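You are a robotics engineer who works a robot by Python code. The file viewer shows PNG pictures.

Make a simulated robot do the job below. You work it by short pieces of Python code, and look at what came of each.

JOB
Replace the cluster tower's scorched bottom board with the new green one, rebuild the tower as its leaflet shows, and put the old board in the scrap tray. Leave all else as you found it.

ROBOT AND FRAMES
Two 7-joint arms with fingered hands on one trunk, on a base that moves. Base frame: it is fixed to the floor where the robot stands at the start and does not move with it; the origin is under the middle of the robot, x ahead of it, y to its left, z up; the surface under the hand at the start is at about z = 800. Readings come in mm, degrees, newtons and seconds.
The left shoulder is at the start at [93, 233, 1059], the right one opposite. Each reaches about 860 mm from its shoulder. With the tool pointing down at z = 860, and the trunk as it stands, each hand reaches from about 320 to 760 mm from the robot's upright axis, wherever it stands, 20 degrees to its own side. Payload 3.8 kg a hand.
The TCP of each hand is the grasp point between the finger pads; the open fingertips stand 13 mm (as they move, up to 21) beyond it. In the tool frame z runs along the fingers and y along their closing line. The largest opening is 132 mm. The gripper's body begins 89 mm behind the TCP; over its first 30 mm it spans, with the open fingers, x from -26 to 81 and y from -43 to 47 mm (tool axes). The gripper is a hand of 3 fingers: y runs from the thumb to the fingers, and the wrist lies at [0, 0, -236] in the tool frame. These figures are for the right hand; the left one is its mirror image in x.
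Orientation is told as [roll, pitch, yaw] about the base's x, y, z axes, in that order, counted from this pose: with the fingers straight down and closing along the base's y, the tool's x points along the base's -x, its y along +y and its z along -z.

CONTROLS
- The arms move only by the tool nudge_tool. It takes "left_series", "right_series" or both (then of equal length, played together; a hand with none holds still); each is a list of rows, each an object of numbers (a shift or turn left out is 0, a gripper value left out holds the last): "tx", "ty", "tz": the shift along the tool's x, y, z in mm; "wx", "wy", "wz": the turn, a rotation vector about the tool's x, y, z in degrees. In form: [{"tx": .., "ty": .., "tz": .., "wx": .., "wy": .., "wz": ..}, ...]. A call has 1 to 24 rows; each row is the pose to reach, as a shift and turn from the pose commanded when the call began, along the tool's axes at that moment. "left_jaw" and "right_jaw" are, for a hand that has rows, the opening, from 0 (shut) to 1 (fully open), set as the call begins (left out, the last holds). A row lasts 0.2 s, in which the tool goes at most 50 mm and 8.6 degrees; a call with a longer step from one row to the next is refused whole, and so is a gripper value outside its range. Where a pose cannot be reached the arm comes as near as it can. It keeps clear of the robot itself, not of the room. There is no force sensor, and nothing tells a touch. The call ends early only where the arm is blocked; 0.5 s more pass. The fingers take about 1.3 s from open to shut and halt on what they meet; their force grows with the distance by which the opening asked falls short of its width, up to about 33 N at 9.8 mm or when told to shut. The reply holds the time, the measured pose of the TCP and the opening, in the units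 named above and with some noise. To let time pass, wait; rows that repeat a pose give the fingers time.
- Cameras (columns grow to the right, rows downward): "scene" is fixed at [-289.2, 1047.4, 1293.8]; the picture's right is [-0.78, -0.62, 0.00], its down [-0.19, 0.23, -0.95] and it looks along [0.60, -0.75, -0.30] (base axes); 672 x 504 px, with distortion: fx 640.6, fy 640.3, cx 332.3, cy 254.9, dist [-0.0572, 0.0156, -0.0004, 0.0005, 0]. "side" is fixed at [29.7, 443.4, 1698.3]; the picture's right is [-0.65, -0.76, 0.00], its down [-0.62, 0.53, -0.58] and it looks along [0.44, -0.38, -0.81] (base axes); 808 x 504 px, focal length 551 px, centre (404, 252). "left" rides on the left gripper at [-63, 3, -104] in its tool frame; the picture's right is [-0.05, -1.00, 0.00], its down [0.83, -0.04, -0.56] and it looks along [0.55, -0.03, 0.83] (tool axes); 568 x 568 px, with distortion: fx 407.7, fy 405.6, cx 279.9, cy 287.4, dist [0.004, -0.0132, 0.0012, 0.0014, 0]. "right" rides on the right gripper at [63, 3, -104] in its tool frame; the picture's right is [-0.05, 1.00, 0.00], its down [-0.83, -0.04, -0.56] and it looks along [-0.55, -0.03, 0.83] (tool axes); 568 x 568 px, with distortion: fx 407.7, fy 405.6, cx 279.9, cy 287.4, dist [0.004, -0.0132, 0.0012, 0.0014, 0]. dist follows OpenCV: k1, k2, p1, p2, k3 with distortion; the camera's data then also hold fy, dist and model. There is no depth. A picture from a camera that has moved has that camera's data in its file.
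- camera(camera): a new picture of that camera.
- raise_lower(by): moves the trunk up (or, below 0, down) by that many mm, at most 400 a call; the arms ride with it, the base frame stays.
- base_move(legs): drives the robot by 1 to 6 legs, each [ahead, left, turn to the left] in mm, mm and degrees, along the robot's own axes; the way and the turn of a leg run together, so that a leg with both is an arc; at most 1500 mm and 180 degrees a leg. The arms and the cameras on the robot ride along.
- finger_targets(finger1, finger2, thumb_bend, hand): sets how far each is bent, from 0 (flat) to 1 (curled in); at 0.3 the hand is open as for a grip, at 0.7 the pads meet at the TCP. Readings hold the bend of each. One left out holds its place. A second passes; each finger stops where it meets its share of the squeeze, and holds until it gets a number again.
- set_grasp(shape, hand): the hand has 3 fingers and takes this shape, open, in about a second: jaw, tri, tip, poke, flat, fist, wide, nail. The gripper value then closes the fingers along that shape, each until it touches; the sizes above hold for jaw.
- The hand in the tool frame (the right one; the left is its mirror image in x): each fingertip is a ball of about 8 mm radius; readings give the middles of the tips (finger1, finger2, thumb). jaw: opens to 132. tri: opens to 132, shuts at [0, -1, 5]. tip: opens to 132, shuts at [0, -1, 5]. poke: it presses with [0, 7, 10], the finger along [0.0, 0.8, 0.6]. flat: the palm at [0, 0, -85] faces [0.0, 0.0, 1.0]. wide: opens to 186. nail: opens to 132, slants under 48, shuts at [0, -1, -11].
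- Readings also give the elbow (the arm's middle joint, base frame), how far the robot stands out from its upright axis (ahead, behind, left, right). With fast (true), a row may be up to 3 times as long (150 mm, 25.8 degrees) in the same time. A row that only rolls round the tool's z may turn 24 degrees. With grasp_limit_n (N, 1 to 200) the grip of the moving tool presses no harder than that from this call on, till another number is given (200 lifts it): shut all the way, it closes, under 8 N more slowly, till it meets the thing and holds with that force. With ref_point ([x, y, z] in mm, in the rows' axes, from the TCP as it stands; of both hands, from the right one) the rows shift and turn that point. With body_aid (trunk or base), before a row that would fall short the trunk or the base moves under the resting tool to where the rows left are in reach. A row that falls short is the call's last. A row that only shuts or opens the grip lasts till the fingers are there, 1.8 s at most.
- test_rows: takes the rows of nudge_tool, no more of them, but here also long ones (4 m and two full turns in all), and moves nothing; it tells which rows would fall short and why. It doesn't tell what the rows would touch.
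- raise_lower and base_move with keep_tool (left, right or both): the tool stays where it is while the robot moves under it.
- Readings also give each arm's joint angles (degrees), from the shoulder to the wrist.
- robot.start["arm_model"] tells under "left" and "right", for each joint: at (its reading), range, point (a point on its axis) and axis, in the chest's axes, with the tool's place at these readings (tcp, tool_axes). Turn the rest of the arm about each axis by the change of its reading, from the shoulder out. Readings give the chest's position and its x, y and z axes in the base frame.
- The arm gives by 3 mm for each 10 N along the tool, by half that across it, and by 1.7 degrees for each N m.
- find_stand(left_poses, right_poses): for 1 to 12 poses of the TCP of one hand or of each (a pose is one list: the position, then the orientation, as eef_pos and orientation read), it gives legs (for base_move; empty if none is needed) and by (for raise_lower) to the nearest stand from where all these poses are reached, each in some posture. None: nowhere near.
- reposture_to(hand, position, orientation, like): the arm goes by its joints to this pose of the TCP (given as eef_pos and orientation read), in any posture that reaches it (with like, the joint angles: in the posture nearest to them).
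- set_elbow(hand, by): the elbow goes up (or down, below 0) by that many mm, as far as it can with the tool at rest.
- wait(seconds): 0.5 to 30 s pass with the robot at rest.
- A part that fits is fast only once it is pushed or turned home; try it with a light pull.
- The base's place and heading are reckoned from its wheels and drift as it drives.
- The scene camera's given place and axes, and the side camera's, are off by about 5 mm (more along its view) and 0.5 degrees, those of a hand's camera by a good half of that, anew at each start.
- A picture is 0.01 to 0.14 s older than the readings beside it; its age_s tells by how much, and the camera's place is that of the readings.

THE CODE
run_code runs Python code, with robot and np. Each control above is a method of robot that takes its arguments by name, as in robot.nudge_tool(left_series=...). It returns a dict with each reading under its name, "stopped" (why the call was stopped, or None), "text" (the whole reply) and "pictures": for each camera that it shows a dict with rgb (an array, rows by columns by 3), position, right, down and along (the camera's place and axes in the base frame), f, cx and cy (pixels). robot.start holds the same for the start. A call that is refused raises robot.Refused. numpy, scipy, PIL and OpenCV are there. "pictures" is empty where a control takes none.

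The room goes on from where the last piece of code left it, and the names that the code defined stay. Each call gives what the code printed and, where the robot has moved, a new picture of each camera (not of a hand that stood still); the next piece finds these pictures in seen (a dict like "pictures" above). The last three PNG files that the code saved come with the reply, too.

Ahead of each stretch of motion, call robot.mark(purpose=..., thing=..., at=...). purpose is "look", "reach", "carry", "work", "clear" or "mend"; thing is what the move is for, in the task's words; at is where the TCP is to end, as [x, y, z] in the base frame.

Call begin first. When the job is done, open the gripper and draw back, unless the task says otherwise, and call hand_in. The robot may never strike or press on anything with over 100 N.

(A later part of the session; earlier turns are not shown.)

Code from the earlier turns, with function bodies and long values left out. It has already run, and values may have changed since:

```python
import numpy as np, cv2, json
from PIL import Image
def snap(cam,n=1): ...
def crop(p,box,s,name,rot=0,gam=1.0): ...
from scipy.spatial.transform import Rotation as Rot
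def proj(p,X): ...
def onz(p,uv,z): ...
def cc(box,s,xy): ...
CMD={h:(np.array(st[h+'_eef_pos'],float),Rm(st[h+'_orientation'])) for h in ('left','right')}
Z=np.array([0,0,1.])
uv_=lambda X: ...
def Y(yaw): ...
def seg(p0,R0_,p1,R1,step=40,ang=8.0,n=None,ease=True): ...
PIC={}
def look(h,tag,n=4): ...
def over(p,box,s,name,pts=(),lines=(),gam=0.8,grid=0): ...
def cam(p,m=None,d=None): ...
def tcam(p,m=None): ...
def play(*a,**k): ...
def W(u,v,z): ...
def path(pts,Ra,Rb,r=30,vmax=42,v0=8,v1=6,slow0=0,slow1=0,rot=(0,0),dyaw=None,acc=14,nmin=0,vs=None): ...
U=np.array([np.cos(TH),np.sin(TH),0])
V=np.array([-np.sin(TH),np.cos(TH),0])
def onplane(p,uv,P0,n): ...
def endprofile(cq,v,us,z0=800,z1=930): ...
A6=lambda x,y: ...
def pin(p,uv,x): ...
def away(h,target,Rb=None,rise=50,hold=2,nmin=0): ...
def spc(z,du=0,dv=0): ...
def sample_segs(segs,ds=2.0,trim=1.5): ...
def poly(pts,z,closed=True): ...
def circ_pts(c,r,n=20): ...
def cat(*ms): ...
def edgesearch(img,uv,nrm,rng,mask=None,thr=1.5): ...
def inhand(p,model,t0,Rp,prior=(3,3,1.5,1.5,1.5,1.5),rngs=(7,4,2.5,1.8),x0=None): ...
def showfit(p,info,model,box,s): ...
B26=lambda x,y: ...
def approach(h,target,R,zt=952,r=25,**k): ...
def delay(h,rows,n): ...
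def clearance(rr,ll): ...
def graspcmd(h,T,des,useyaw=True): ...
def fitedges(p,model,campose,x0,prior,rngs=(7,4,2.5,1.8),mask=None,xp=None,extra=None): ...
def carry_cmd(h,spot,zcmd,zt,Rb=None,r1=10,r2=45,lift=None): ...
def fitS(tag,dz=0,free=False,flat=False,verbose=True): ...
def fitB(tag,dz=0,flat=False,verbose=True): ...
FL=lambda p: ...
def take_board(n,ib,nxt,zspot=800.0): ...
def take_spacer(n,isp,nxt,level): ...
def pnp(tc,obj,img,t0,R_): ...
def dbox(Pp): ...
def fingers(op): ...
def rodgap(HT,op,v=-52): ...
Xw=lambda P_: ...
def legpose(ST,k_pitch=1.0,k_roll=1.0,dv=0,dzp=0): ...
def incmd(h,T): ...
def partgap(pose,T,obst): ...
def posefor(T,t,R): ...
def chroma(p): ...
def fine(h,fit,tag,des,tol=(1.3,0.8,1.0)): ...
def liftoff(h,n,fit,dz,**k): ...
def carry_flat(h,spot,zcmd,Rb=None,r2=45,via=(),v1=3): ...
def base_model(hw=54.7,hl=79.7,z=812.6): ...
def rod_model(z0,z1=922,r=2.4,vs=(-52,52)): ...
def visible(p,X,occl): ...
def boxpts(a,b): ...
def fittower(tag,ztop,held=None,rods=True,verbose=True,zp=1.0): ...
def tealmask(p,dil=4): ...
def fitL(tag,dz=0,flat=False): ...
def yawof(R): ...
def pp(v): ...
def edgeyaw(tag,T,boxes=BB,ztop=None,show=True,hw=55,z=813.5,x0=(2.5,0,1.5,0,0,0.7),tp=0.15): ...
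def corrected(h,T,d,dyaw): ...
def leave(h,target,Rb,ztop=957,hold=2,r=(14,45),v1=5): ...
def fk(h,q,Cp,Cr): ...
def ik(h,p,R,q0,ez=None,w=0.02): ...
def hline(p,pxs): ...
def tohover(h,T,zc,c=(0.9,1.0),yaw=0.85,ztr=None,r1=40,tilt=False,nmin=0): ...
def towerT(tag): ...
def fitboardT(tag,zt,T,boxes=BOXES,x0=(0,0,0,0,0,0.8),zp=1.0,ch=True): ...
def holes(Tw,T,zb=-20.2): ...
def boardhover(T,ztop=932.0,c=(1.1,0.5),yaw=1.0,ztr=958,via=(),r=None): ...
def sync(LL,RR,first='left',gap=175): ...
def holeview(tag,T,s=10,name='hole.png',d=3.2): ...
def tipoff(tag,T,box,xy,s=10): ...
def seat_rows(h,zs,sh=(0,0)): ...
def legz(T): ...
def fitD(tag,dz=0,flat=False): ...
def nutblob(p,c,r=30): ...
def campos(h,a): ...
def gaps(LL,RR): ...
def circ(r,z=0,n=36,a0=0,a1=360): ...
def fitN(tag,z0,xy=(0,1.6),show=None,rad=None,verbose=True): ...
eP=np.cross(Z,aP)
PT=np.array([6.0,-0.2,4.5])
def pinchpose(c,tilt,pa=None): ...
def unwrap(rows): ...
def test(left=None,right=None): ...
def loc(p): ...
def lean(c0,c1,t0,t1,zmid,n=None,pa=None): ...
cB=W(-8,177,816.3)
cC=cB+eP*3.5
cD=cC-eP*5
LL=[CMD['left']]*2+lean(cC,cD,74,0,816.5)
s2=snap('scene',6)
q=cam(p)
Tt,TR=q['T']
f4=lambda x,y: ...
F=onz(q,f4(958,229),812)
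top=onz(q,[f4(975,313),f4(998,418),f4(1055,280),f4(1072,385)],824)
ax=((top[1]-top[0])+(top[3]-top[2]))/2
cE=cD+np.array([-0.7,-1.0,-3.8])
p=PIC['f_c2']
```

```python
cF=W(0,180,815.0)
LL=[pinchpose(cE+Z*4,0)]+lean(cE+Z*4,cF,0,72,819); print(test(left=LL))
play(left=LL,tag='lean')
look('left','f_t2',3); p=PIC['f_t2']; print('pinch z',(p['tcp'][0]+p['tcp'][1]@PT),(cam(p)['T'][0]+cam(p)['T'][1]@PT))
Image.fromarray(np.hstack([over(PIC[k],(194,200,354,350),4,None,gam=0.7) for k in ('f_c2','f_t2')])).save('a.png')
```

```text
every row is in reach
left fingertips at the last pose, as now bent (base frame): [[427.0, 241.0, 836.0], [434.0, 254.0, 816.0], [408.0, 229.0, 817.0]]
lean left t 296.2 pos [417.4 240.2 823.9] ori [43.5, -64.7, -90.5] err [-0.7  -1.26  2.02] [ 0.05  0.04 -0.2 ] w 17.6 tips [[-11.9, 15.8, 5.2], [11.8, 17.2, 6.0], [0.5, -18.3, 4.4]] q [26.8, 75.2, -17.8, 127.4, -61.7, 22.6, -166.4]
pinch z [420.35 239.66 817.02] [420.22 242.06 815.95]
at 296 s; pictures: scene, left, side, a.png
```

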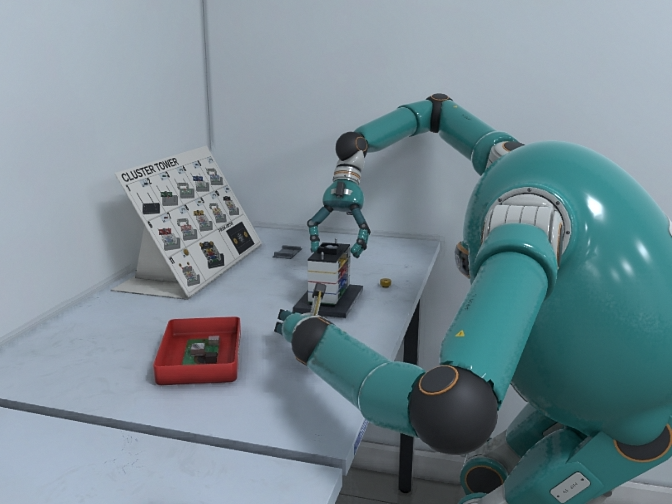

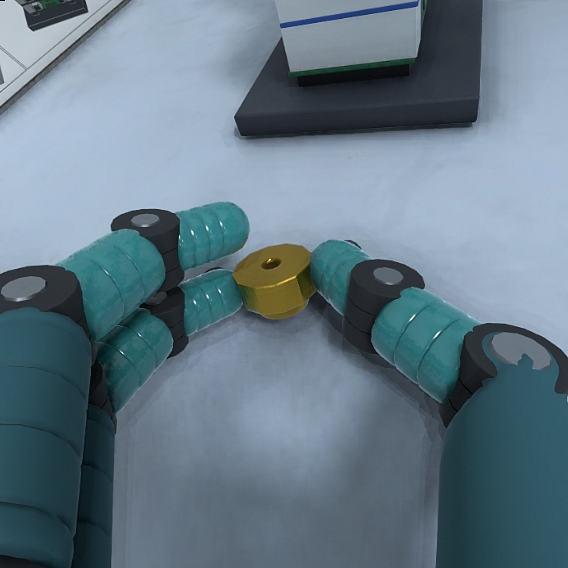

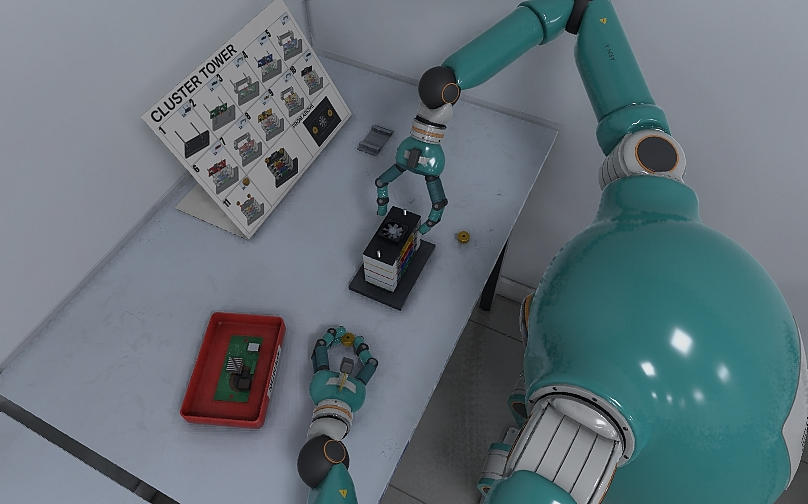

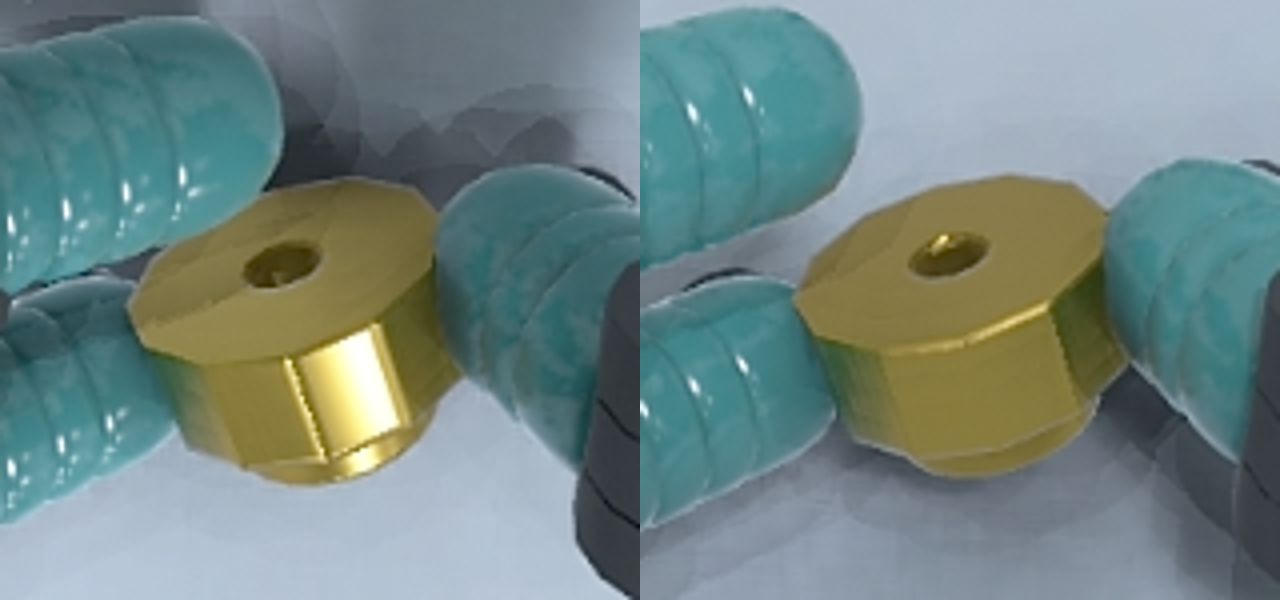

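```python
cG=cF-Z*3.6+eP*0.5
play(left=[pinchpose(cF-Z*2.2,72),pinchpose(cG,72)],tag='down')
def Yt(yaw,t=1.7):
    """pointing down, leaned so that the thumb's tip is level with the fingers'"""
    R=Y(yaw); d=R@np.array([0,35,35*np.tan(np.radians(t))]); d/=np.linalg.norm(d); h_=d.copy(); h_[2]=0; h_/=np.linalg.norm(h_)
    return Rot.align_vectors([h_],[d])[0].as_matrix()@R
NG=np.array([0,1.6,4.6])     # middle of the nut's head in the tool frame
Nn=cG+eP*3.0; Nn[2]=814.0
pa_,Ra=CMD['left']; Rb=Yt(-45.5); w=Rot.from_matrix(Rb@Ra.T).as_rotvec(); n=int(np.ceil(np.degrees(np.linalg.norm(w))/8.3))
LL=[CMD['left']]*2
for k in range(1,n+1):
    f=k/n; R=Rot.from_rotvec(w*f).as_matrix()@Ra; s_=np.clip((f-0.4)/0.6,0,1)
    c_=cG+(Nn-cG)*f; c_[2]=np.interp(f,[0,0.25,0.8,1],[cG[2],816,818,Nn[2]]); LL.append((c_-R@(PT+(NG-PT)*s_),R))
print([round(min((a[0]+a[1]@np.array(x))[2] for x in ((12,27,5),(-12,27,5),(0,-28,4)))-800,1) for a in LL])
play(left=LL,lj=0.29,tag='upright')
look('left','f_r2',4); p=PIC['f_r2']; q=cam(p); z0=(p['tcp'][0][2]+q['T'][0][2])/2-816; print(z0)
fn=fitN('f_r2',z0,show='a.png')
```

```text
down left t 297.1 pos [417.6 241.1 820.6] ori [43.7, -64.5, -90.5] err [-0.15 -0.72  2.32] [ 0.25 -0.05 -0.02] w 17.6 tips [[-11.9, 15.8, 5.2], [11.8, 17.2, 6.0], [0.5, -18.3, 4.4]] q [25.7, 72.9, -15.9, 127.0, -64.9, 24.7, -164.4]
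[np.float64(8.8), np.float64(8.8), np.float64(11.5), np.float64(14.1), np.float64(15.4), np.float64(15.9), np.float64(16.0), np.float64(16.3), np.float64(16.8), np.float64(15.4), np.float64(13.7)]
upright left t 300.7 pos [416.1 243.  820.7] ori [1.6, 0.3, -45.4] err [-1.27  0.79  2.15] [0.14 0.28 0.1 ] w 37.2 tips [[-11.9, 27.3, 5.4], [11.7, 27.1, 6.0], [0.7, -29.1, 4.7]] q [92.8, 58.6, -53.5, 121.5, -95.8, 101.4, -78.0]
4.432872106023524
f_r2 nut top in tool [-1.11  2.53  4.43] r 12.97 26 16 0.69
at 301 s; pictures: scene, left, side, a.png
```

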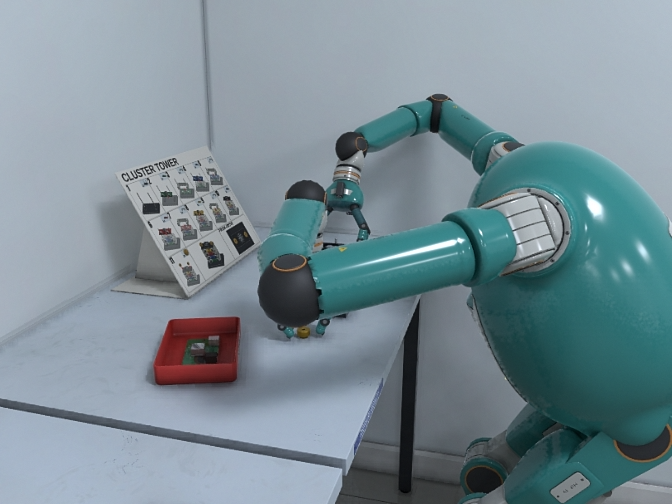

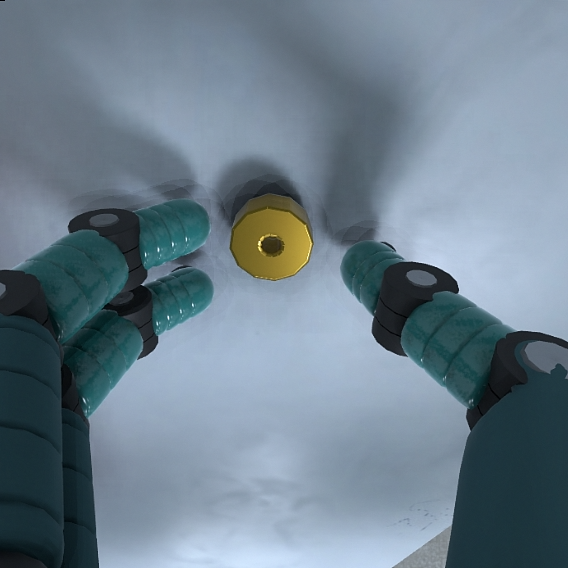

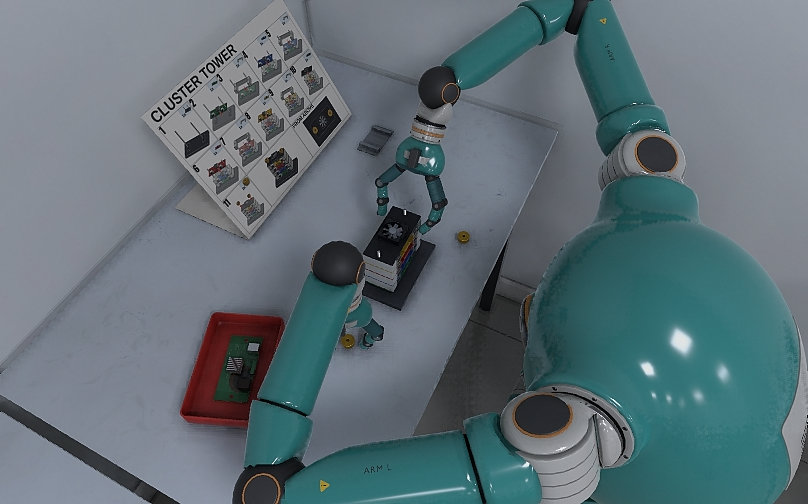

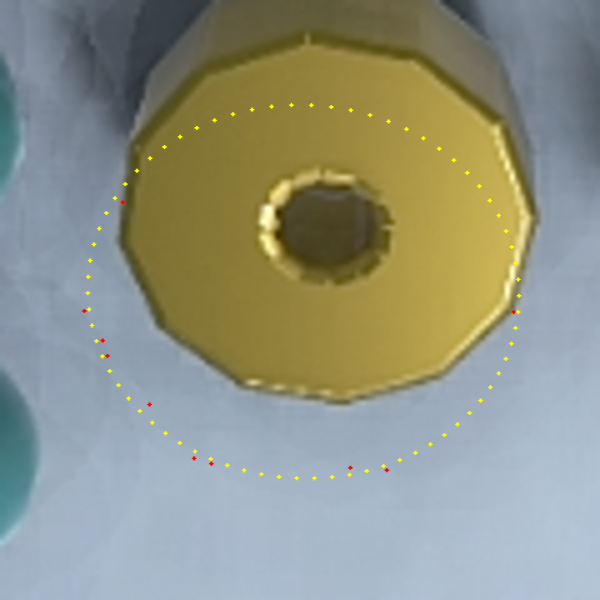

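```python
def fitN2(tag,z0,px,show=None):
    p=PIC[tag]; X=onplane(tcam(p),np.array(px,float),np.array([0,0,z0]),Z); return fitN(tag,z0,xy=X[:2],show=show)
fn=fitN2('f_r2',z0,(272,245),show='a.png')
p=PIC['f_r2']; q=cam(p); c0=np.round(proj(tcam(p),np.array([-1.11,2.53,4.43]))).astype(int)-60
P_=onz(q,[cc(c0,5,x) for x in ((308,33),(417,55),(505,122),(538,217),(517,308),(443,378),(342,403),(240,387),(158,327),(120,240),(133,147),(203,68))],816); D=P_-P_.mean(0)
ph=np.degrees(np.angle(np.exp(12j*np.arctan2(D[:,1],D[:,0])).mean()))/12; print('vertex phase',ph,'r',np.linalg.norm(D,axis=1).mean())
yw=ph+15-90; yw+=30*np.ceil((-50-yw)/30); print('yaw',yw)
pl,Rl=CMD['left']; Nc=pl+Rl@fn['c']; Rg=Yt(yw); g=Nc-Rg@np.array([0,1.8,-0.3]); print(uv_(Nc),g-pl,g)
```

```text
f_r2 nut top in tool [-5.79  1.44  4.43] r 11.85 72 59 0.4
vertex phase -8.18229646639443 r 12.337085450307832
yaw -23.182296466394433
[  0.66 177.8  814.16] [ 4.47 -4.68 -4.74] [421.84 237.53 813.81]
at 301 s; pictures: a.png
```

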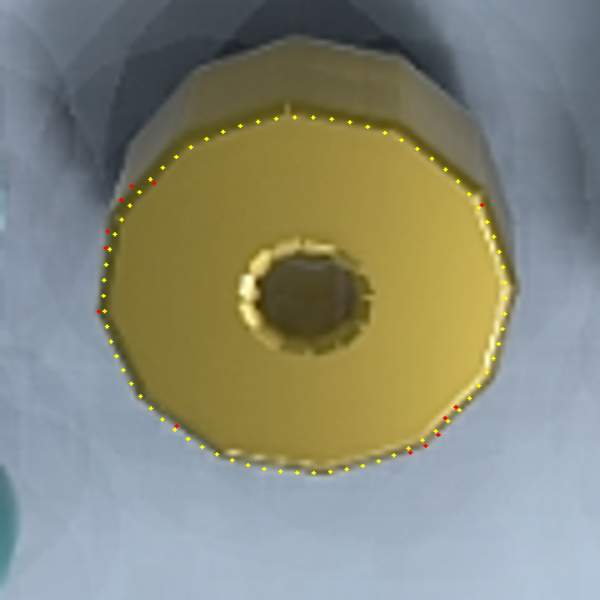

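```python
robot.mark(purpose='reach',thing='left thumb nut',at=[float(x) for x in g])
play(left=seg(pl,Rl,g,Rg,ang=8.0),tag='to nut')
look('left','g1',3); p=PIC['g1']; z0=(p['tcp'][0][2]+cam(p)['T'][0][2])/2-816; fn=fitN('g1',z0)
assert abs(fn['c'][0])<1.6 and abs(fn['c'][1]-1.8)<2
play(left=[CMD['left']],lj=0.11,grasp_limit_n=10,tag='grip')
look('left','g2',3); fitN('g2',z0)
pl,Rl=CMD['left']; play(left=[(pl+Z*4,Rl),(pl+Z*10,Rl)],tag='lift')
look('left','g3',3); fn=fitN('g3',z0)
Image.fromarray(np.hstack([over(PIC[k],(194,200,354,350),3,None,gam=0.7) for k in ('g1','g2','g3')])).save('a.png')
s2=snap('scene',6); crop(s2,(268,290,343,345),12,'b.png',gam=0.8)
```

```text
to nut left t 301.7 pos [421.8 237.7 815.9] ori [1.4, 0.1, -23.0] err [-0.04  0.17  2.09] [-0.24  0.21  0.18] w 36.8 tips [[-11.9, 27.3, 5.4], [11.7, 27.1, 6.0], [-0.3, -27.7, 4.0]] q [95.5, 58.3, -57.8, 120.1, -95.3, 98.7, -55.1]
g1 nut top in tool [ 1.48  2.01 -0.02] r 11.59 72 70 0.31
grip left t 303.0 pos [422.  237.7 815.8] ori [1.7, 0.0, -23.0] err [0.16 0.17 1.99] [-0.    0.    0.18] w 20.4 tips [[-11.8, 16.2, 4.4], [12.2, 17.6, 5.6], [-0.8, -16.9, 3.4]] q [95.5, 58.3, -57.8, 120.1, -95.4, 98.7, -55.3]
g2 nut top in tool [ 1.88  2.2  -0.02] r 11.63 62 58 0.31
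lift left t 303.7 pos [421.5 237.8 824.4] ori [1.6, 0.0, -23.1] err [-0.34  0.27  0.59] [-0.09  0.04  0.08] w 19.9 tips [[-11.8, 16.2, 4.4], [12.2, 17.6, 5.6], [-0.8, -16.9, 3.4]] q [96.3, 58.7, -57.1, 120.3, -94.1, 99.5, -55.1]
g3 nut top in tool [ 1.85  2.12 -0.02] r 11.63 63 58 0.39
at 304 s; pictures: scene, left, side, a.png, b.png
```

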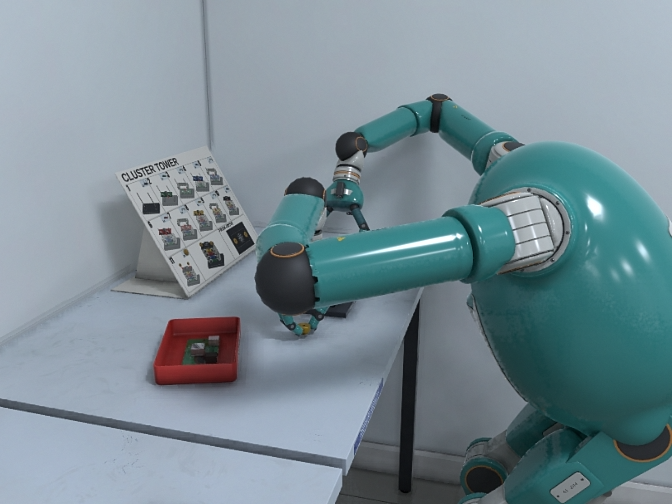

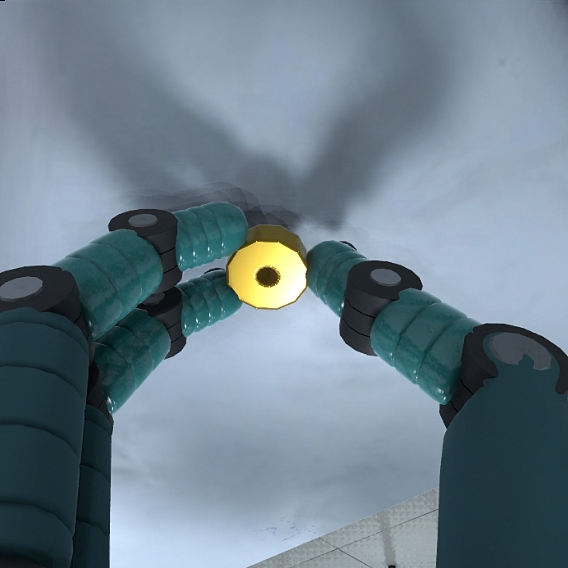

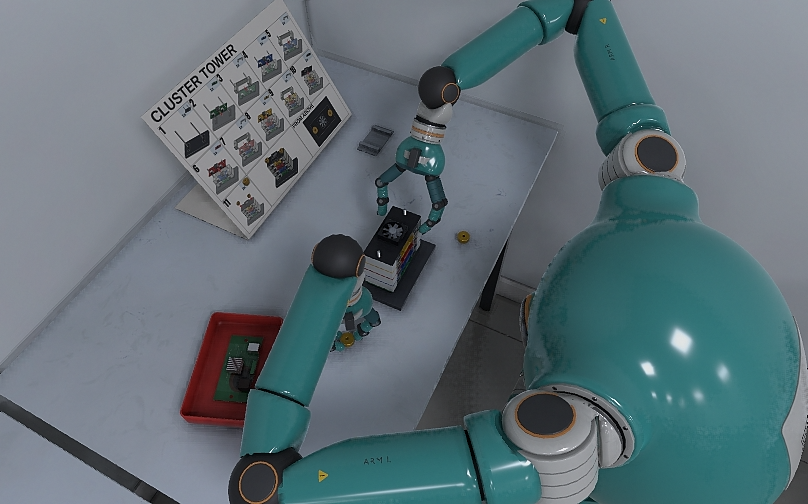

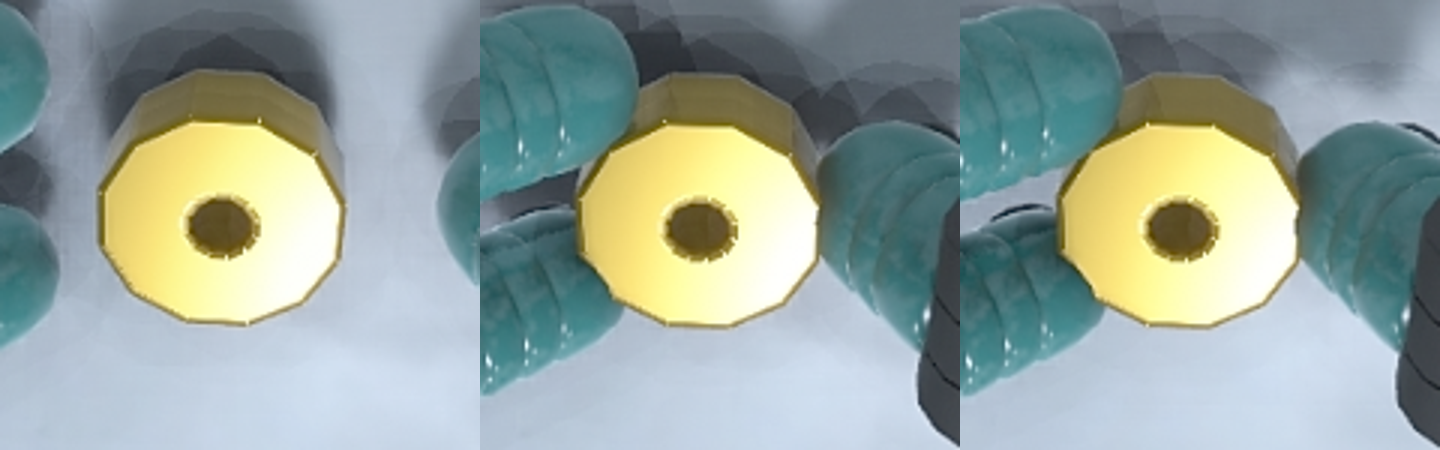

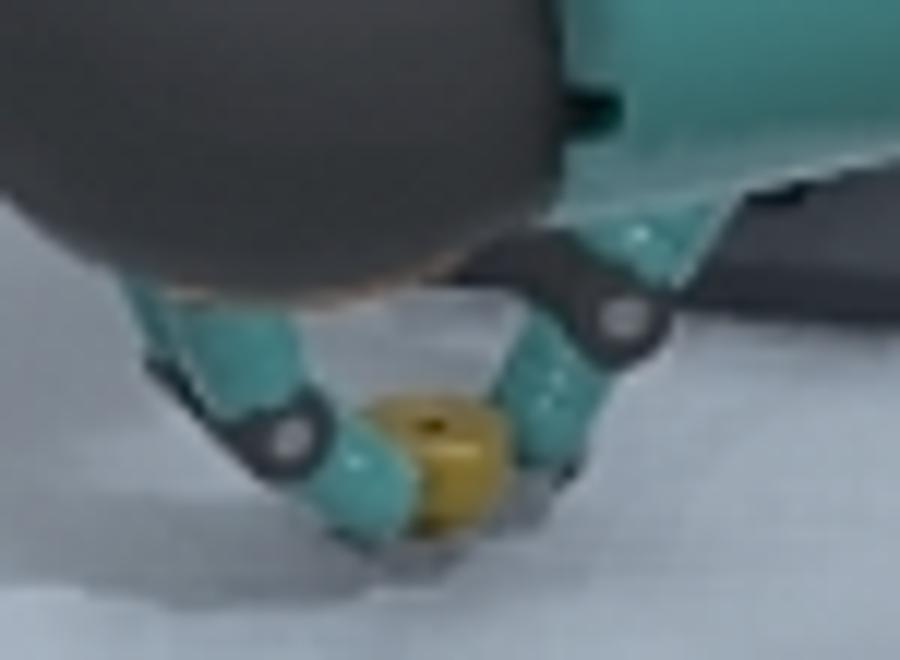

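```python
p=PIC['nL_h']; t0,Rp=towerT('nL_h'); tipT=onplane(tcam(p),cc((130,130),3,(408,330)),t0+Rp@np.array([0,52,0.4]),Rp[:,2]); print('tip seen at',Rp.T@(tipT-t0),'cmd frame',uv_(p['cmd'][0]+p['cmd'][1]@tipT))
pl,Rl=CMD['left']; NT=fn['c'].copy(); Re=Yt(60); NB=NT+Rl.T@(-Z*16)
pe=W(0.2,53.2,931.0)-Re@NB
LL=path([pl,np.r_[pl[:2],959],np.r_[pe[:2],959],pe],Rl,Re,r=[60,7],v0=8,v1=3,slow1=4,rot=(0,12),vmax=34,acc=9,dyaw=60-yawof(Rl))
print(len(LL),gaps(LL,[CMD['right']])); print(np.array([np.r_[uv_(a[0]),yawof(a[1])] for a in LL]).round(0))
robot.mark(purpose='carry',thing='left thumb nut to its rod',at=[float(x) for x in pe])
play(left=LL,tag='carry')
look('left','nL_h2',5); look('right','nL_hs2',5)
fn=fitN('nL_h2',0.0,xy=NT[:2])
crop(PIC['nL_h2'],(130,130,430,430),3,'a.png',gam=0.55)
c=np.round(proj(cam(PIC['nL_hs2']),W(0,52,930))).astype(int); print(c); crop(PIC['nL_hs2'],(c[0]-50,c[1]-50,c[0]+50,c[1]+50),8,'b.png',gam=0.7)
```

```text
tip seen at [-2.06 52.52  0.4 ] cmd frame [ -0.25  52.66 926.84]
14 [141. 146. 144. 146. 148. 148. 140. 124. 104.  83.  65.  55.  53.  52.]
[[ -1. 177. 835. -19.]
 [ -1. 177. 855. -12.]
 [ -1. 177. 877.  -4.]
 [ -1. 177. 899.   4.]
 [ -1. 174. 921.  11.]
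 [ -0. 165. 941.  19.]
 [  0. 147. 954.  27.]
 [  1. 126. 959.  35.]
 [  1. 104. 959.  43.]
 [  2.  81. 959.  51.]
 [  3.  62. 959.  58.]
 [  3.  53. 954.  60.]
 [  3.  53. 950.  60.]
 [  3.  53. 947.  60.]]
carry left t 306.8 pos [474.1 125.5 947.5] ori [1.6, -0.1, 60.0] err [-0.85  0.06  0.58] [ 0.04 -0.14 -0.  ] w 19.9 tips [[-11.8, 16.2, 4.4], [12.2, 17.6, 5.6], [-0.8, -16.9, 3.4]] q [126.7, 43.3, -69.7, 100.7, -74.8, 98.3, 33.4]
nL_h2 nut top in tool [1.78 2.14 0.  ] r 12.32 42 35 0.43
[287 399]
at 307 s; pictures: scene, left, side, a.png, b.png
```

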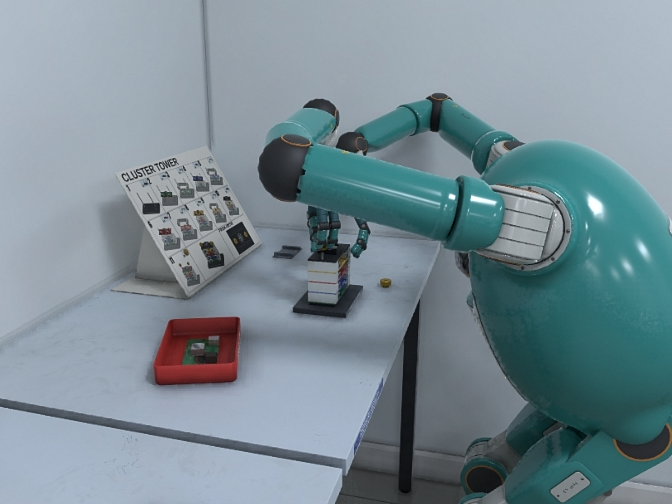

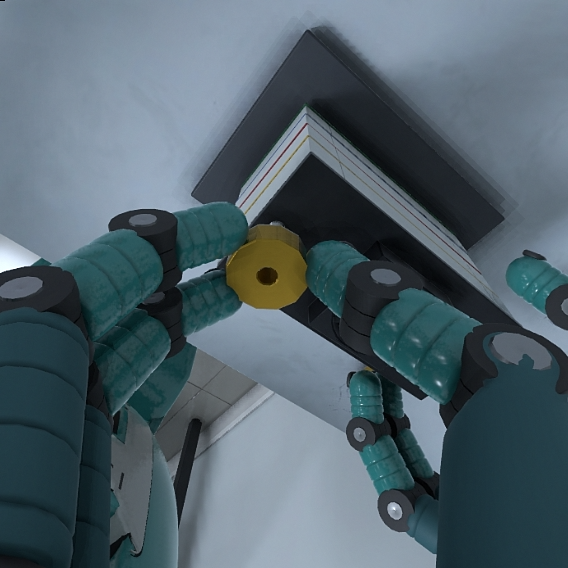

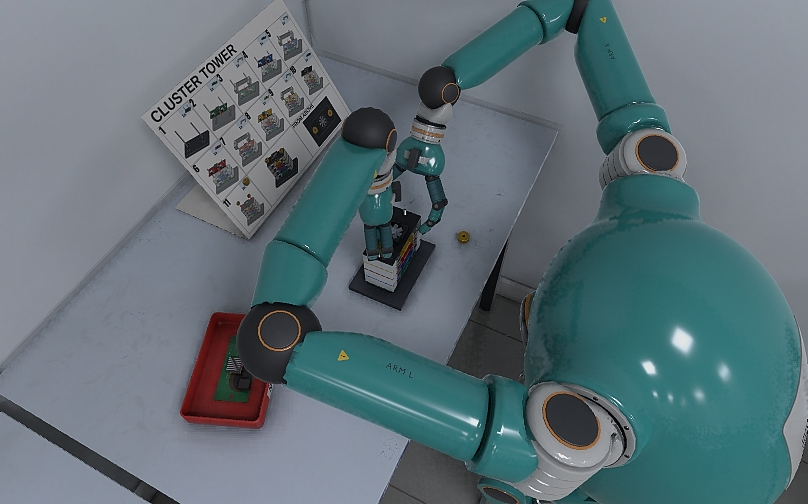

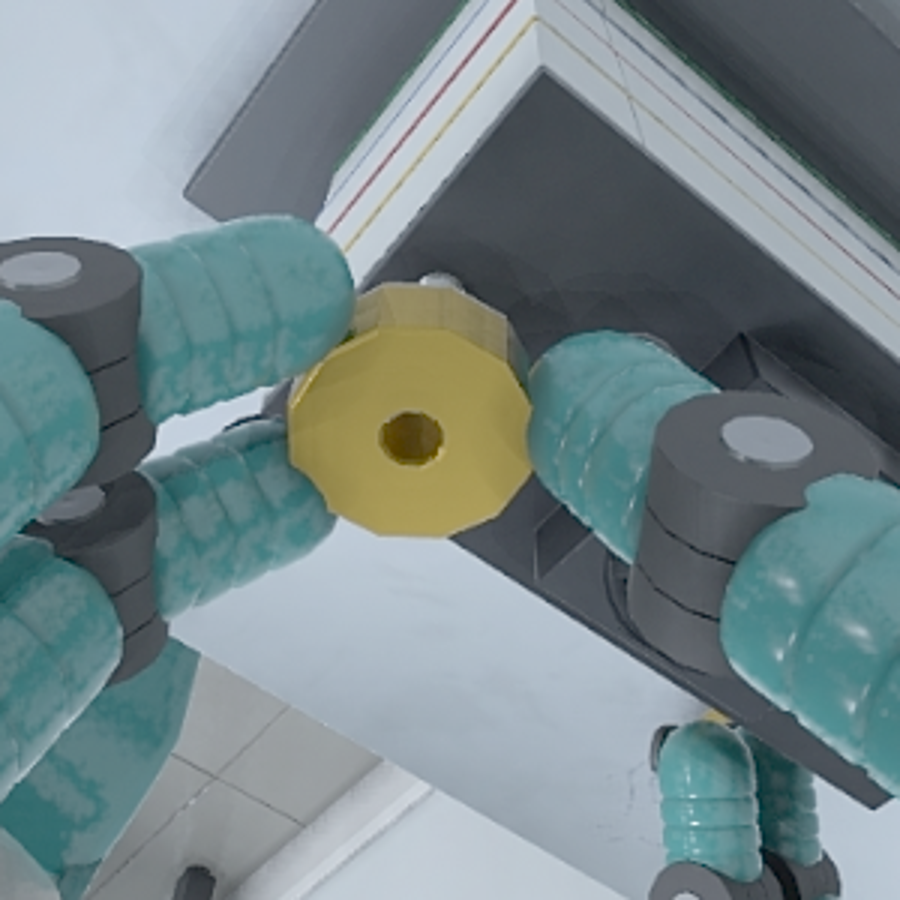

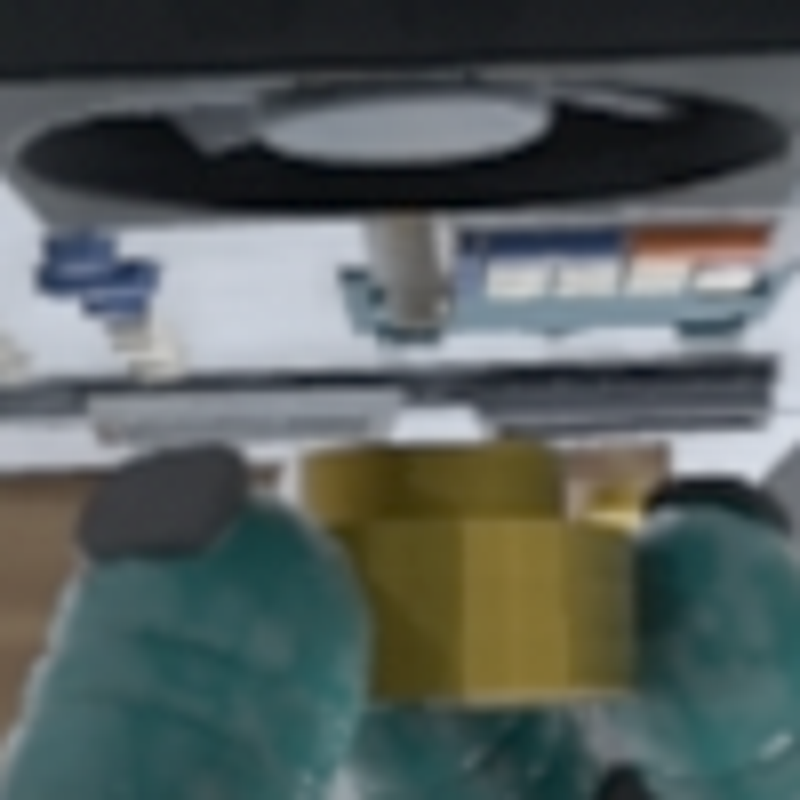

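```python
def fitlidT(tag,occ=(),x0=(0,0,0,0,0,0.85),zp=1.0):
    p=PIC[tag]; tc=tcam(p); t0,Rp=towerT(tag); piv=np.array([0,0,925.]); cp=Rp.T@(tc['position']-t0)
    zz=lambda s:908.3 if s else 911.3     # lower edge where the side face is seen
    f0=lambda P_:proj(tc,t0+(P_-piv)@Rp.T)
    B=sample_segs([((29,-60,zz(cp[0]>29)),(29,60,zz(cp[0]>29))),((-29,-60,zz(cp[0]<-29)),(-29,60,zz(cp[0]<-29))),((-29,60,zz(cp[1]>60)),(29,60,zz(cp[1]>60))),((-29,-60,zz(cp[1]<-60)),(29,-60,zz(cp[1]<-60)))],ds=1.5)
    k=visible(p,f0(B[0]),list(occ)+[f0(boxpts((-20,-20,911),(20,20,923.5)))]); M=(B[0][k]-piv,B[1][k])
    x,i_=inhand(p,M,t0,Rp,prior=(3,3,zp,0.15,0.15,0.5),rngs=(6,4,2.5,2),x0=np.array(x0,float)); i_['M']=M; i_['x']=x
    print(tag,'lid x',x,i_['n'],i_['inl'],i_['med'],'sd',i_['sd']); return i_
fa=fitlidT('nL_h',x0=(-1,0,0,0,0,0.85)); Ta=fa['T']
tipL=Ta[1].T@(onplane(tcam(PIC['nL_h']),cc((130,130),3,(408,330)),Ta[0]+Ta[1]@np.array([0,0,0.4]),Ta[1][:,2])-Ta[0]); print('rod tip in the lid frame',tipL)
p=PIC['nL_h2']; tc=tcam(p); no=[proj(tc,fn['c']+np.r_[circ(13)[0],circ(13,16)[0]])]
fb=fitlidT('nL_h2',occ=no); Tb=fb['T']
NT=fn['c']; NB=NT+PIC['g1']['tcp'][1].T@(-Z*16)
d_=tipL-Tb[1].T@(NB-Tb[0]); print('tip minus nut mouth',d_)
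Image.fromarray(np.hstack([over(PIC[k],(130,110,430,410),2.5,None,pts=[f_['proj'](f_['M'][0]),f_['proj'](np.array([tipL+[0,0,-s_] for s_ in (0,7,14)]))],gam=0.6) for k,f_ in (('nL_h',fa),('nL_h2',fb))])).save('fit.png')
```

```text
nL_h lid x [-0.06 -0.03 -0.09 -1.38 -0.    1.02] 116 102 0.17 sd [0.07 0.07 0.27 0.24 0.15 0.09]
rod tip in the lid frame [-0.38 52.5   0.4 ]
nL_h2 lid x [ 0.06 -0.17 -0.28  0.33  0.    0.93] 140 138 0.06 sd [0.04 0.06 0.17 0.2  0.15 0.06]
tip minus nut mouth [-0.58 -1.65 -6.19]
at 307 s; pictures: fit.png
```

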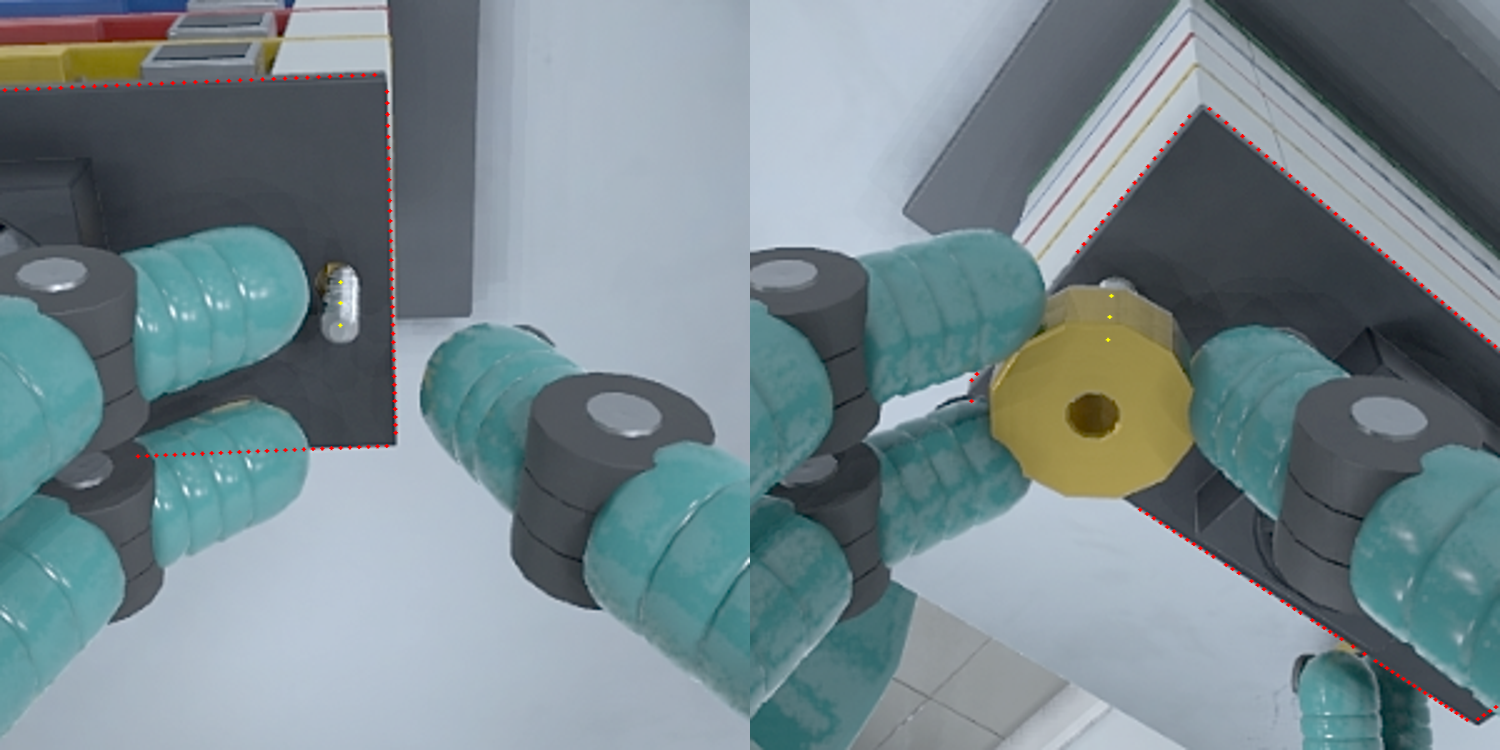

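```python
crop(PIC['nL_h2'],(256,208,296,238),20,'a.png',gam=0.55)
p=PIC['nL_hs2']; g_=p['rgb'].astype(float); c=np.array([287,399])
np.set_printoptions(linewidth=220)
print('cols',np.arange(279,297))
for y in (377,379,381,383,386,388,390,392): print(y,g_[y,279:297].mean(1).round(0).astype(int))
yel=g_[...,0]-g_[...,2]
print('cols',np.arange(270,312))
for y in (403,404,405,406,408,410,412): print(y,yel[y,270:312].round(0).astype(int))
print('col 291 rows 398..440',yel[398:441,295].round(0).astype(int))
```

```text
cols [279 280 281 282 283 284 285 286 287 288 289 290 291 292 293 294 295 296]
377 [180 181 170 133 104  98  88  76  69  65  59  67 104 128  99  73  67  71]
379 [184 185 181 154 120 107  95  83  75  69  62  66 101 138 107  55  26  38]
381 [173 172 172 159 129 114  99  87  77  68  62  63  87 130 112  87  79  78]
383 [ 98  50  46  57  89 106 100  87  77  68  64  63  67  84  84  88  91  92]
386 [160 110  93  85  53  49  76  82  69  59  55  55  65  81  74 100 106 107]
388 [181 142 103  96  98 107  99  86  72  61  56  56  72  90  90 103 107 106]
390 [187 174 130 118 106  59  47  44  43  46  51  46  57  98 125 132 142 145]
392 [176 175 174 175 168 136 129 118 121 133 136 133 140 168 187 190 188 186]
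cols [270 271 272 273 274 275 276 277 278 279 280 281 282 283 284 285 286 287 288 289 290 291 292 293 294 295 296 297 298 299 300 301 302 303 304 305 306 307 308 309 310 311]
403 [-14 -14 -14 -14 -11 -10  -9  -7  -6  -5  -4  -4  -3  -3  -5  -8 -11 -13 -13 -13 -13 -12 -11 -11 -10  -9  -5  -1   5  10  13  12  10   6   2  -2  -6  -7  -6  -6  -6  -6]
404 [-14 -14 -14 -12  -7  -2   2   5   7   8  10  10  11  10   8   6   2   2   3   3   5   6   7   8  10  13  15  19  25  30  33  31  28  24  18  11   4   0   1   2   4   5]
405 [-11 -12 -11  -7   1  11  19  24  26  27  27  27  27  26  24  21  19  19  20  22  23  26  27  29  30  33  36  38  42  44  46  44  42  37  30  22  15  12  12  15  16  18]
406 [-4 -5 -5  0 10 26 37 42 42 43 42 40 37 35 33 30 29 29 31 33 35 37 39 41 43 45 47 48 48 49 48 47 46 43 38 30 24 21 21 24 26 28]
408 [11  9  4  6 19 36 50 55 54 52 49 45 42 39 35 33 32 32 34 38 40 42 43 45 47 48 50 50 51 50 49 48 46 43 39 34 29 26 27 30 33 35]
410 [ 0 -1 -3  2 18 37 51 56 56 53 49 45 42 37 35 33 32 32 33 36 39 40 43 46 47 50 51 52 52 51 50 48 46 42 38 34 29 28 31 37 42 46]
412 [-11 -11 -11  -5   9  26  41  51  53  51  48  44  40  38  35  33  32  31  33  34  36  39  42  45  48  50  52  54  54  54  53  52  50  48  45  40  36  34  38  45  54  61]
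col 291 rows 398..440 [ -9 -13 -17 -20 -18  -9  13  33  45  48  48  49  50  50  50  55  59  63  63  63  63  64  64  63  63  64  63  64  64  63  64  63  63  64  65  63  61  50  31   9  -6 -13 -15]
at 307 s; pictures: a.png
```

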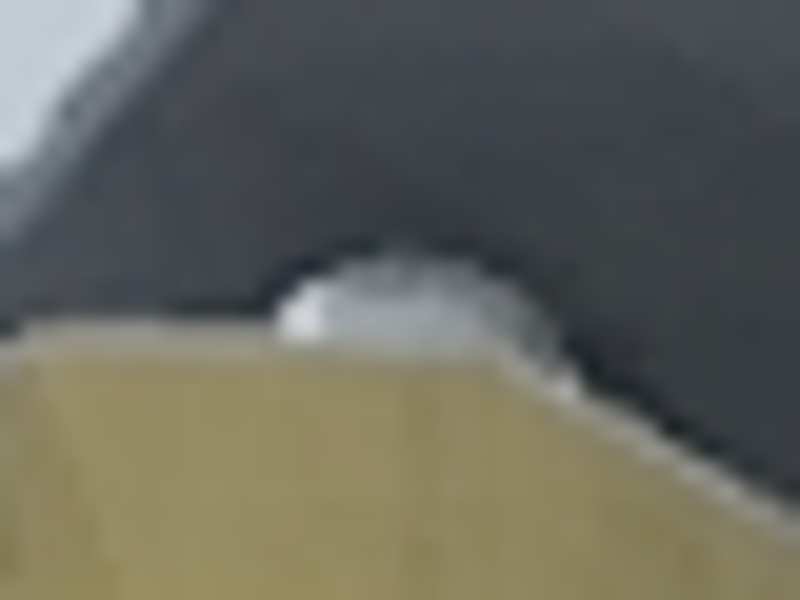

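```python
q=cam(PIC['nL_hs2']); bp=lambda px:uv_(onplane(q,np.array(px,float),W(0,52.5,925),V))
rod,neck,ntop=bp((287.5,379)),bp((290.6,407)),bp((295,436.5)); print(rod,neck,'tip',bp((288,391)),'mouth near edge',bp((291,404.3)),'top far edge',ntop)
du=rod[0]-neck[0]
p=PIC['nL_h2']; tc=tcam(p); zv=Tb[1][:,2]
foot=onplane(tc,np.array([276.4,227.0]),Tb[0]+Tb[1]@np.array([0,0,-13.7]),zv); d2=Tb[1].T@(foot-NB); print('foot minus mouth',d2)
ydir=(Tb[1].T@np.array([0,1.,0]))[:2]; dy=d2[:2]@ydir; print('ydir',ydir,'dy',dy,'by lid',d_[:2]@ydir)
for y_ in (dy,d_[:2]@ydir): print('du',du,'dv',(y_-du*ydir[0])/ydir[1])
```

```text
[ -0.4   52.5  919.75] [ -1.52  52.5  933.74] tip [ -0.46  52.5  925.82] mouth near edge [ -1.76  52.5  932.43] top far edge [ -3.19  52.5  947.76]
foot minus mouth [  0.2   -2.13 -20.29]
ydir [-0.58  0.82] dy -1.8570169680282307 by lid -1.0118494571435475
du 1.1182823757490437 dv -1.4841806247462774
du 1.1182823757490437 dv -0.44800795044343633
at 307 s; pictures: none, as the robot has not moved
```

```python
pl,Rl=CMD['left']; pn=pl+U*0.7-V*1.1
robot.mark(purpose='carry',thing='left thumb nut onto its rod',at=[float(x) for x in pn-Z*11.5])
play(left=[(pn-Z*1.2,Rl),(pn-Z*4,Rl),(pn-Z*7.5,Rl),(pn-Z*11.5,Rl)],tag='thread')
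look('left','nL_i',4); look('right','nL_is',4); fn=fitN('nL_i',0.0,xy=NT[:2])
def sideview(tag,c=(287,399),name='b.png',r=50):
    return over(PIC[tag],(c[0]-r,c[1]-r,c[0]+r,c[1]+r),6,name,gam=0.7)
Image.fromarray(np.hstack([sideview('nL_hs2',name=None),sideview('nL_is',name=None)])).save('b.png')
```

```text
thread left t 307.9 pos [474.9 124.5 937.1] ori [1.6, 0.0, 59.9] err [-1.13 -0.22  1.68] [-0.05 -0.09 -0.1 ] w 19.9 tips [[-11.8, 16.2, 4.4], [12.2, 17.6, 5.6], [-0.8, -16.9, 3.4]] q [125.6, 43.0, -70.2, 101.1, -75.9, 97.3, 33.5]
nL_i nut top in tool [1.86 2.18 0.  ] r 12.35 44 41 0.34
at 308 s; pictures: scene, left, side, b.png
```

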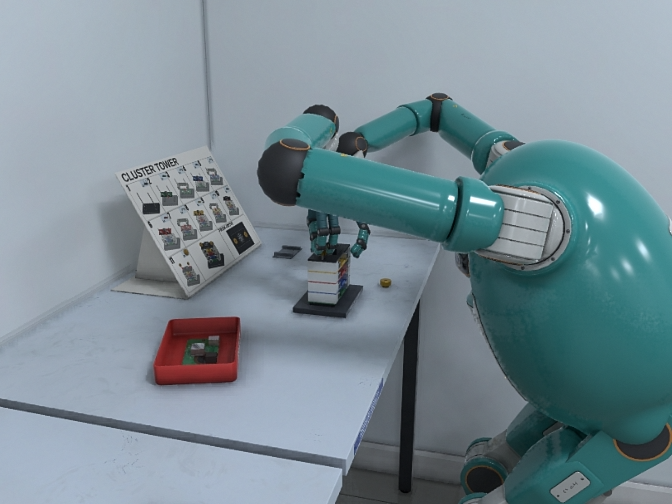

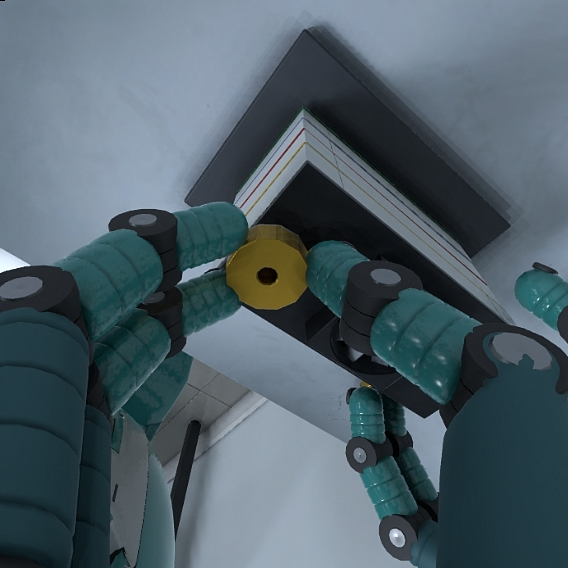

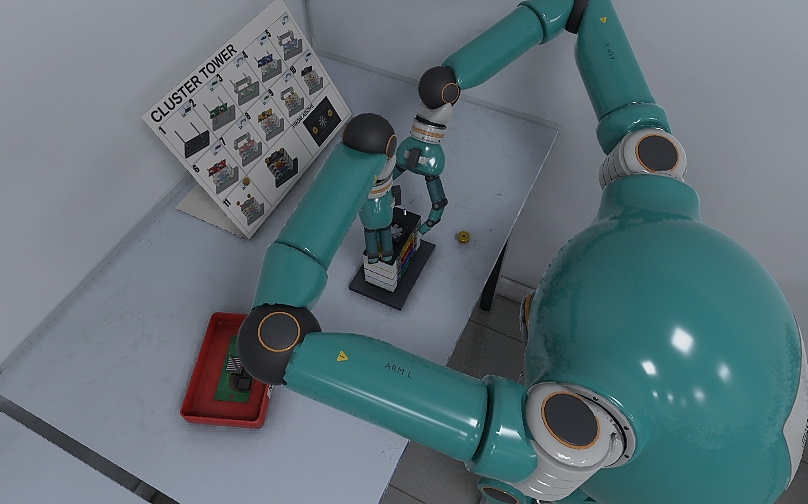

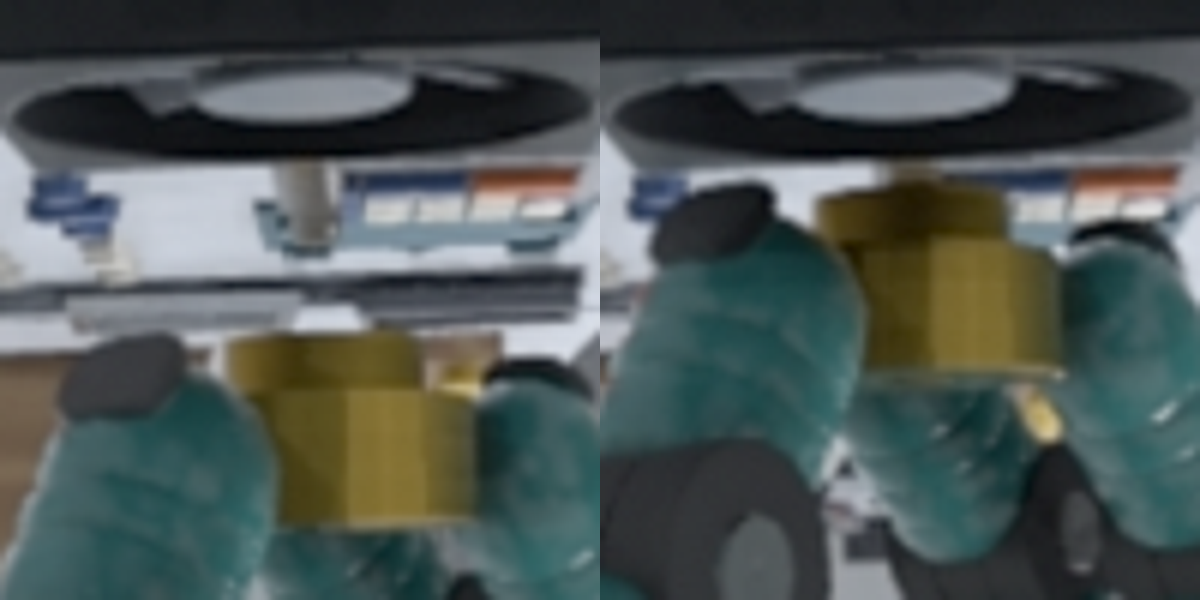

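```python
pl,Rl=CMD['left']; NT=np.array([2.2,2.15,0.5]); Nc=pl+Rl@NT; print(uv_(Nc))
R1=Y(60); pe=Nc-Z*6.2-R1@NT
robot.mark(purpose='work',thing='left thumb nut: screw it down, the right hand steadying the tower',at=[float(x) for x in pe])
play(left=seg(pl,Rl,pe,R1,n=3),right=[CMD['right']],rj=0.425,tag='down')
look('left','nL_0',4); look('right','nL_0s',4); fn=fitN('nL_0',0.5,xy=NT[:2])
def topz(tag,cols=(288,300),rows=(385,440),vN=52.5):
    """height of the nut's top, from its near upper edge in the side view"""
    p=PIC[tag]; a=p['rgb'].astype(float); yel=(a[...,0]-a[...,2])[rows[0]:rows[1],cols[0]:cols[1]].mean(1)
    k=np.where(yel>30)[0].max(); y=rows[0]+k+(yel[k]-30)/(yel[k]-yel[k+1]); return round(y,2)
print([topz(k) for k in ('nL_hs2','nL_is','nL_0s')])
Image.fromarray(np.hstack([sideview('nL_is',name=None),sideview('nL_0s',name=None)])).save('b.png')
```

```text
[  0.59  51.93 934.98]
down right t 309.0 pos [514.3  31.7 902.7] ori [-0.4, -34.8, 114.5] err [-0.29  1.44 -1.3 ] [-0.24  0.06 -0.12] w 56.5 tips [[12.0, 36.9, 4.9], [-12.0, 36.1, 4.8], [0.5, -36.8, 3.8]] q [128.0, 84.7, -96.6, 122.6, 123.3, -47.4, -128.7]
down left t 309.0 pos [476.1 124.  931.2] ori [0.1, -0.1, 59.9] err [ 0.08 -0.72  1.92] [ 0.14  0.04 -0.1 ] w 20.1 tips [[-11.8, 16.2, 4.4], [12.2, 17.6, 5.6], [-0.8, -16.9, 3.4]] q [124.8, 43.8, -70.1, 102.9, -77.2, 95.7, 34.2]
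nL_0 nut top in tool [2.02 2.17 0.5 ] r 12.34 46 45 0.29
[np.float64(435.66), np.float64(409.84), np.float64(395.9)]
at 309 s; pictures: scene, right, left, side, b.png
```

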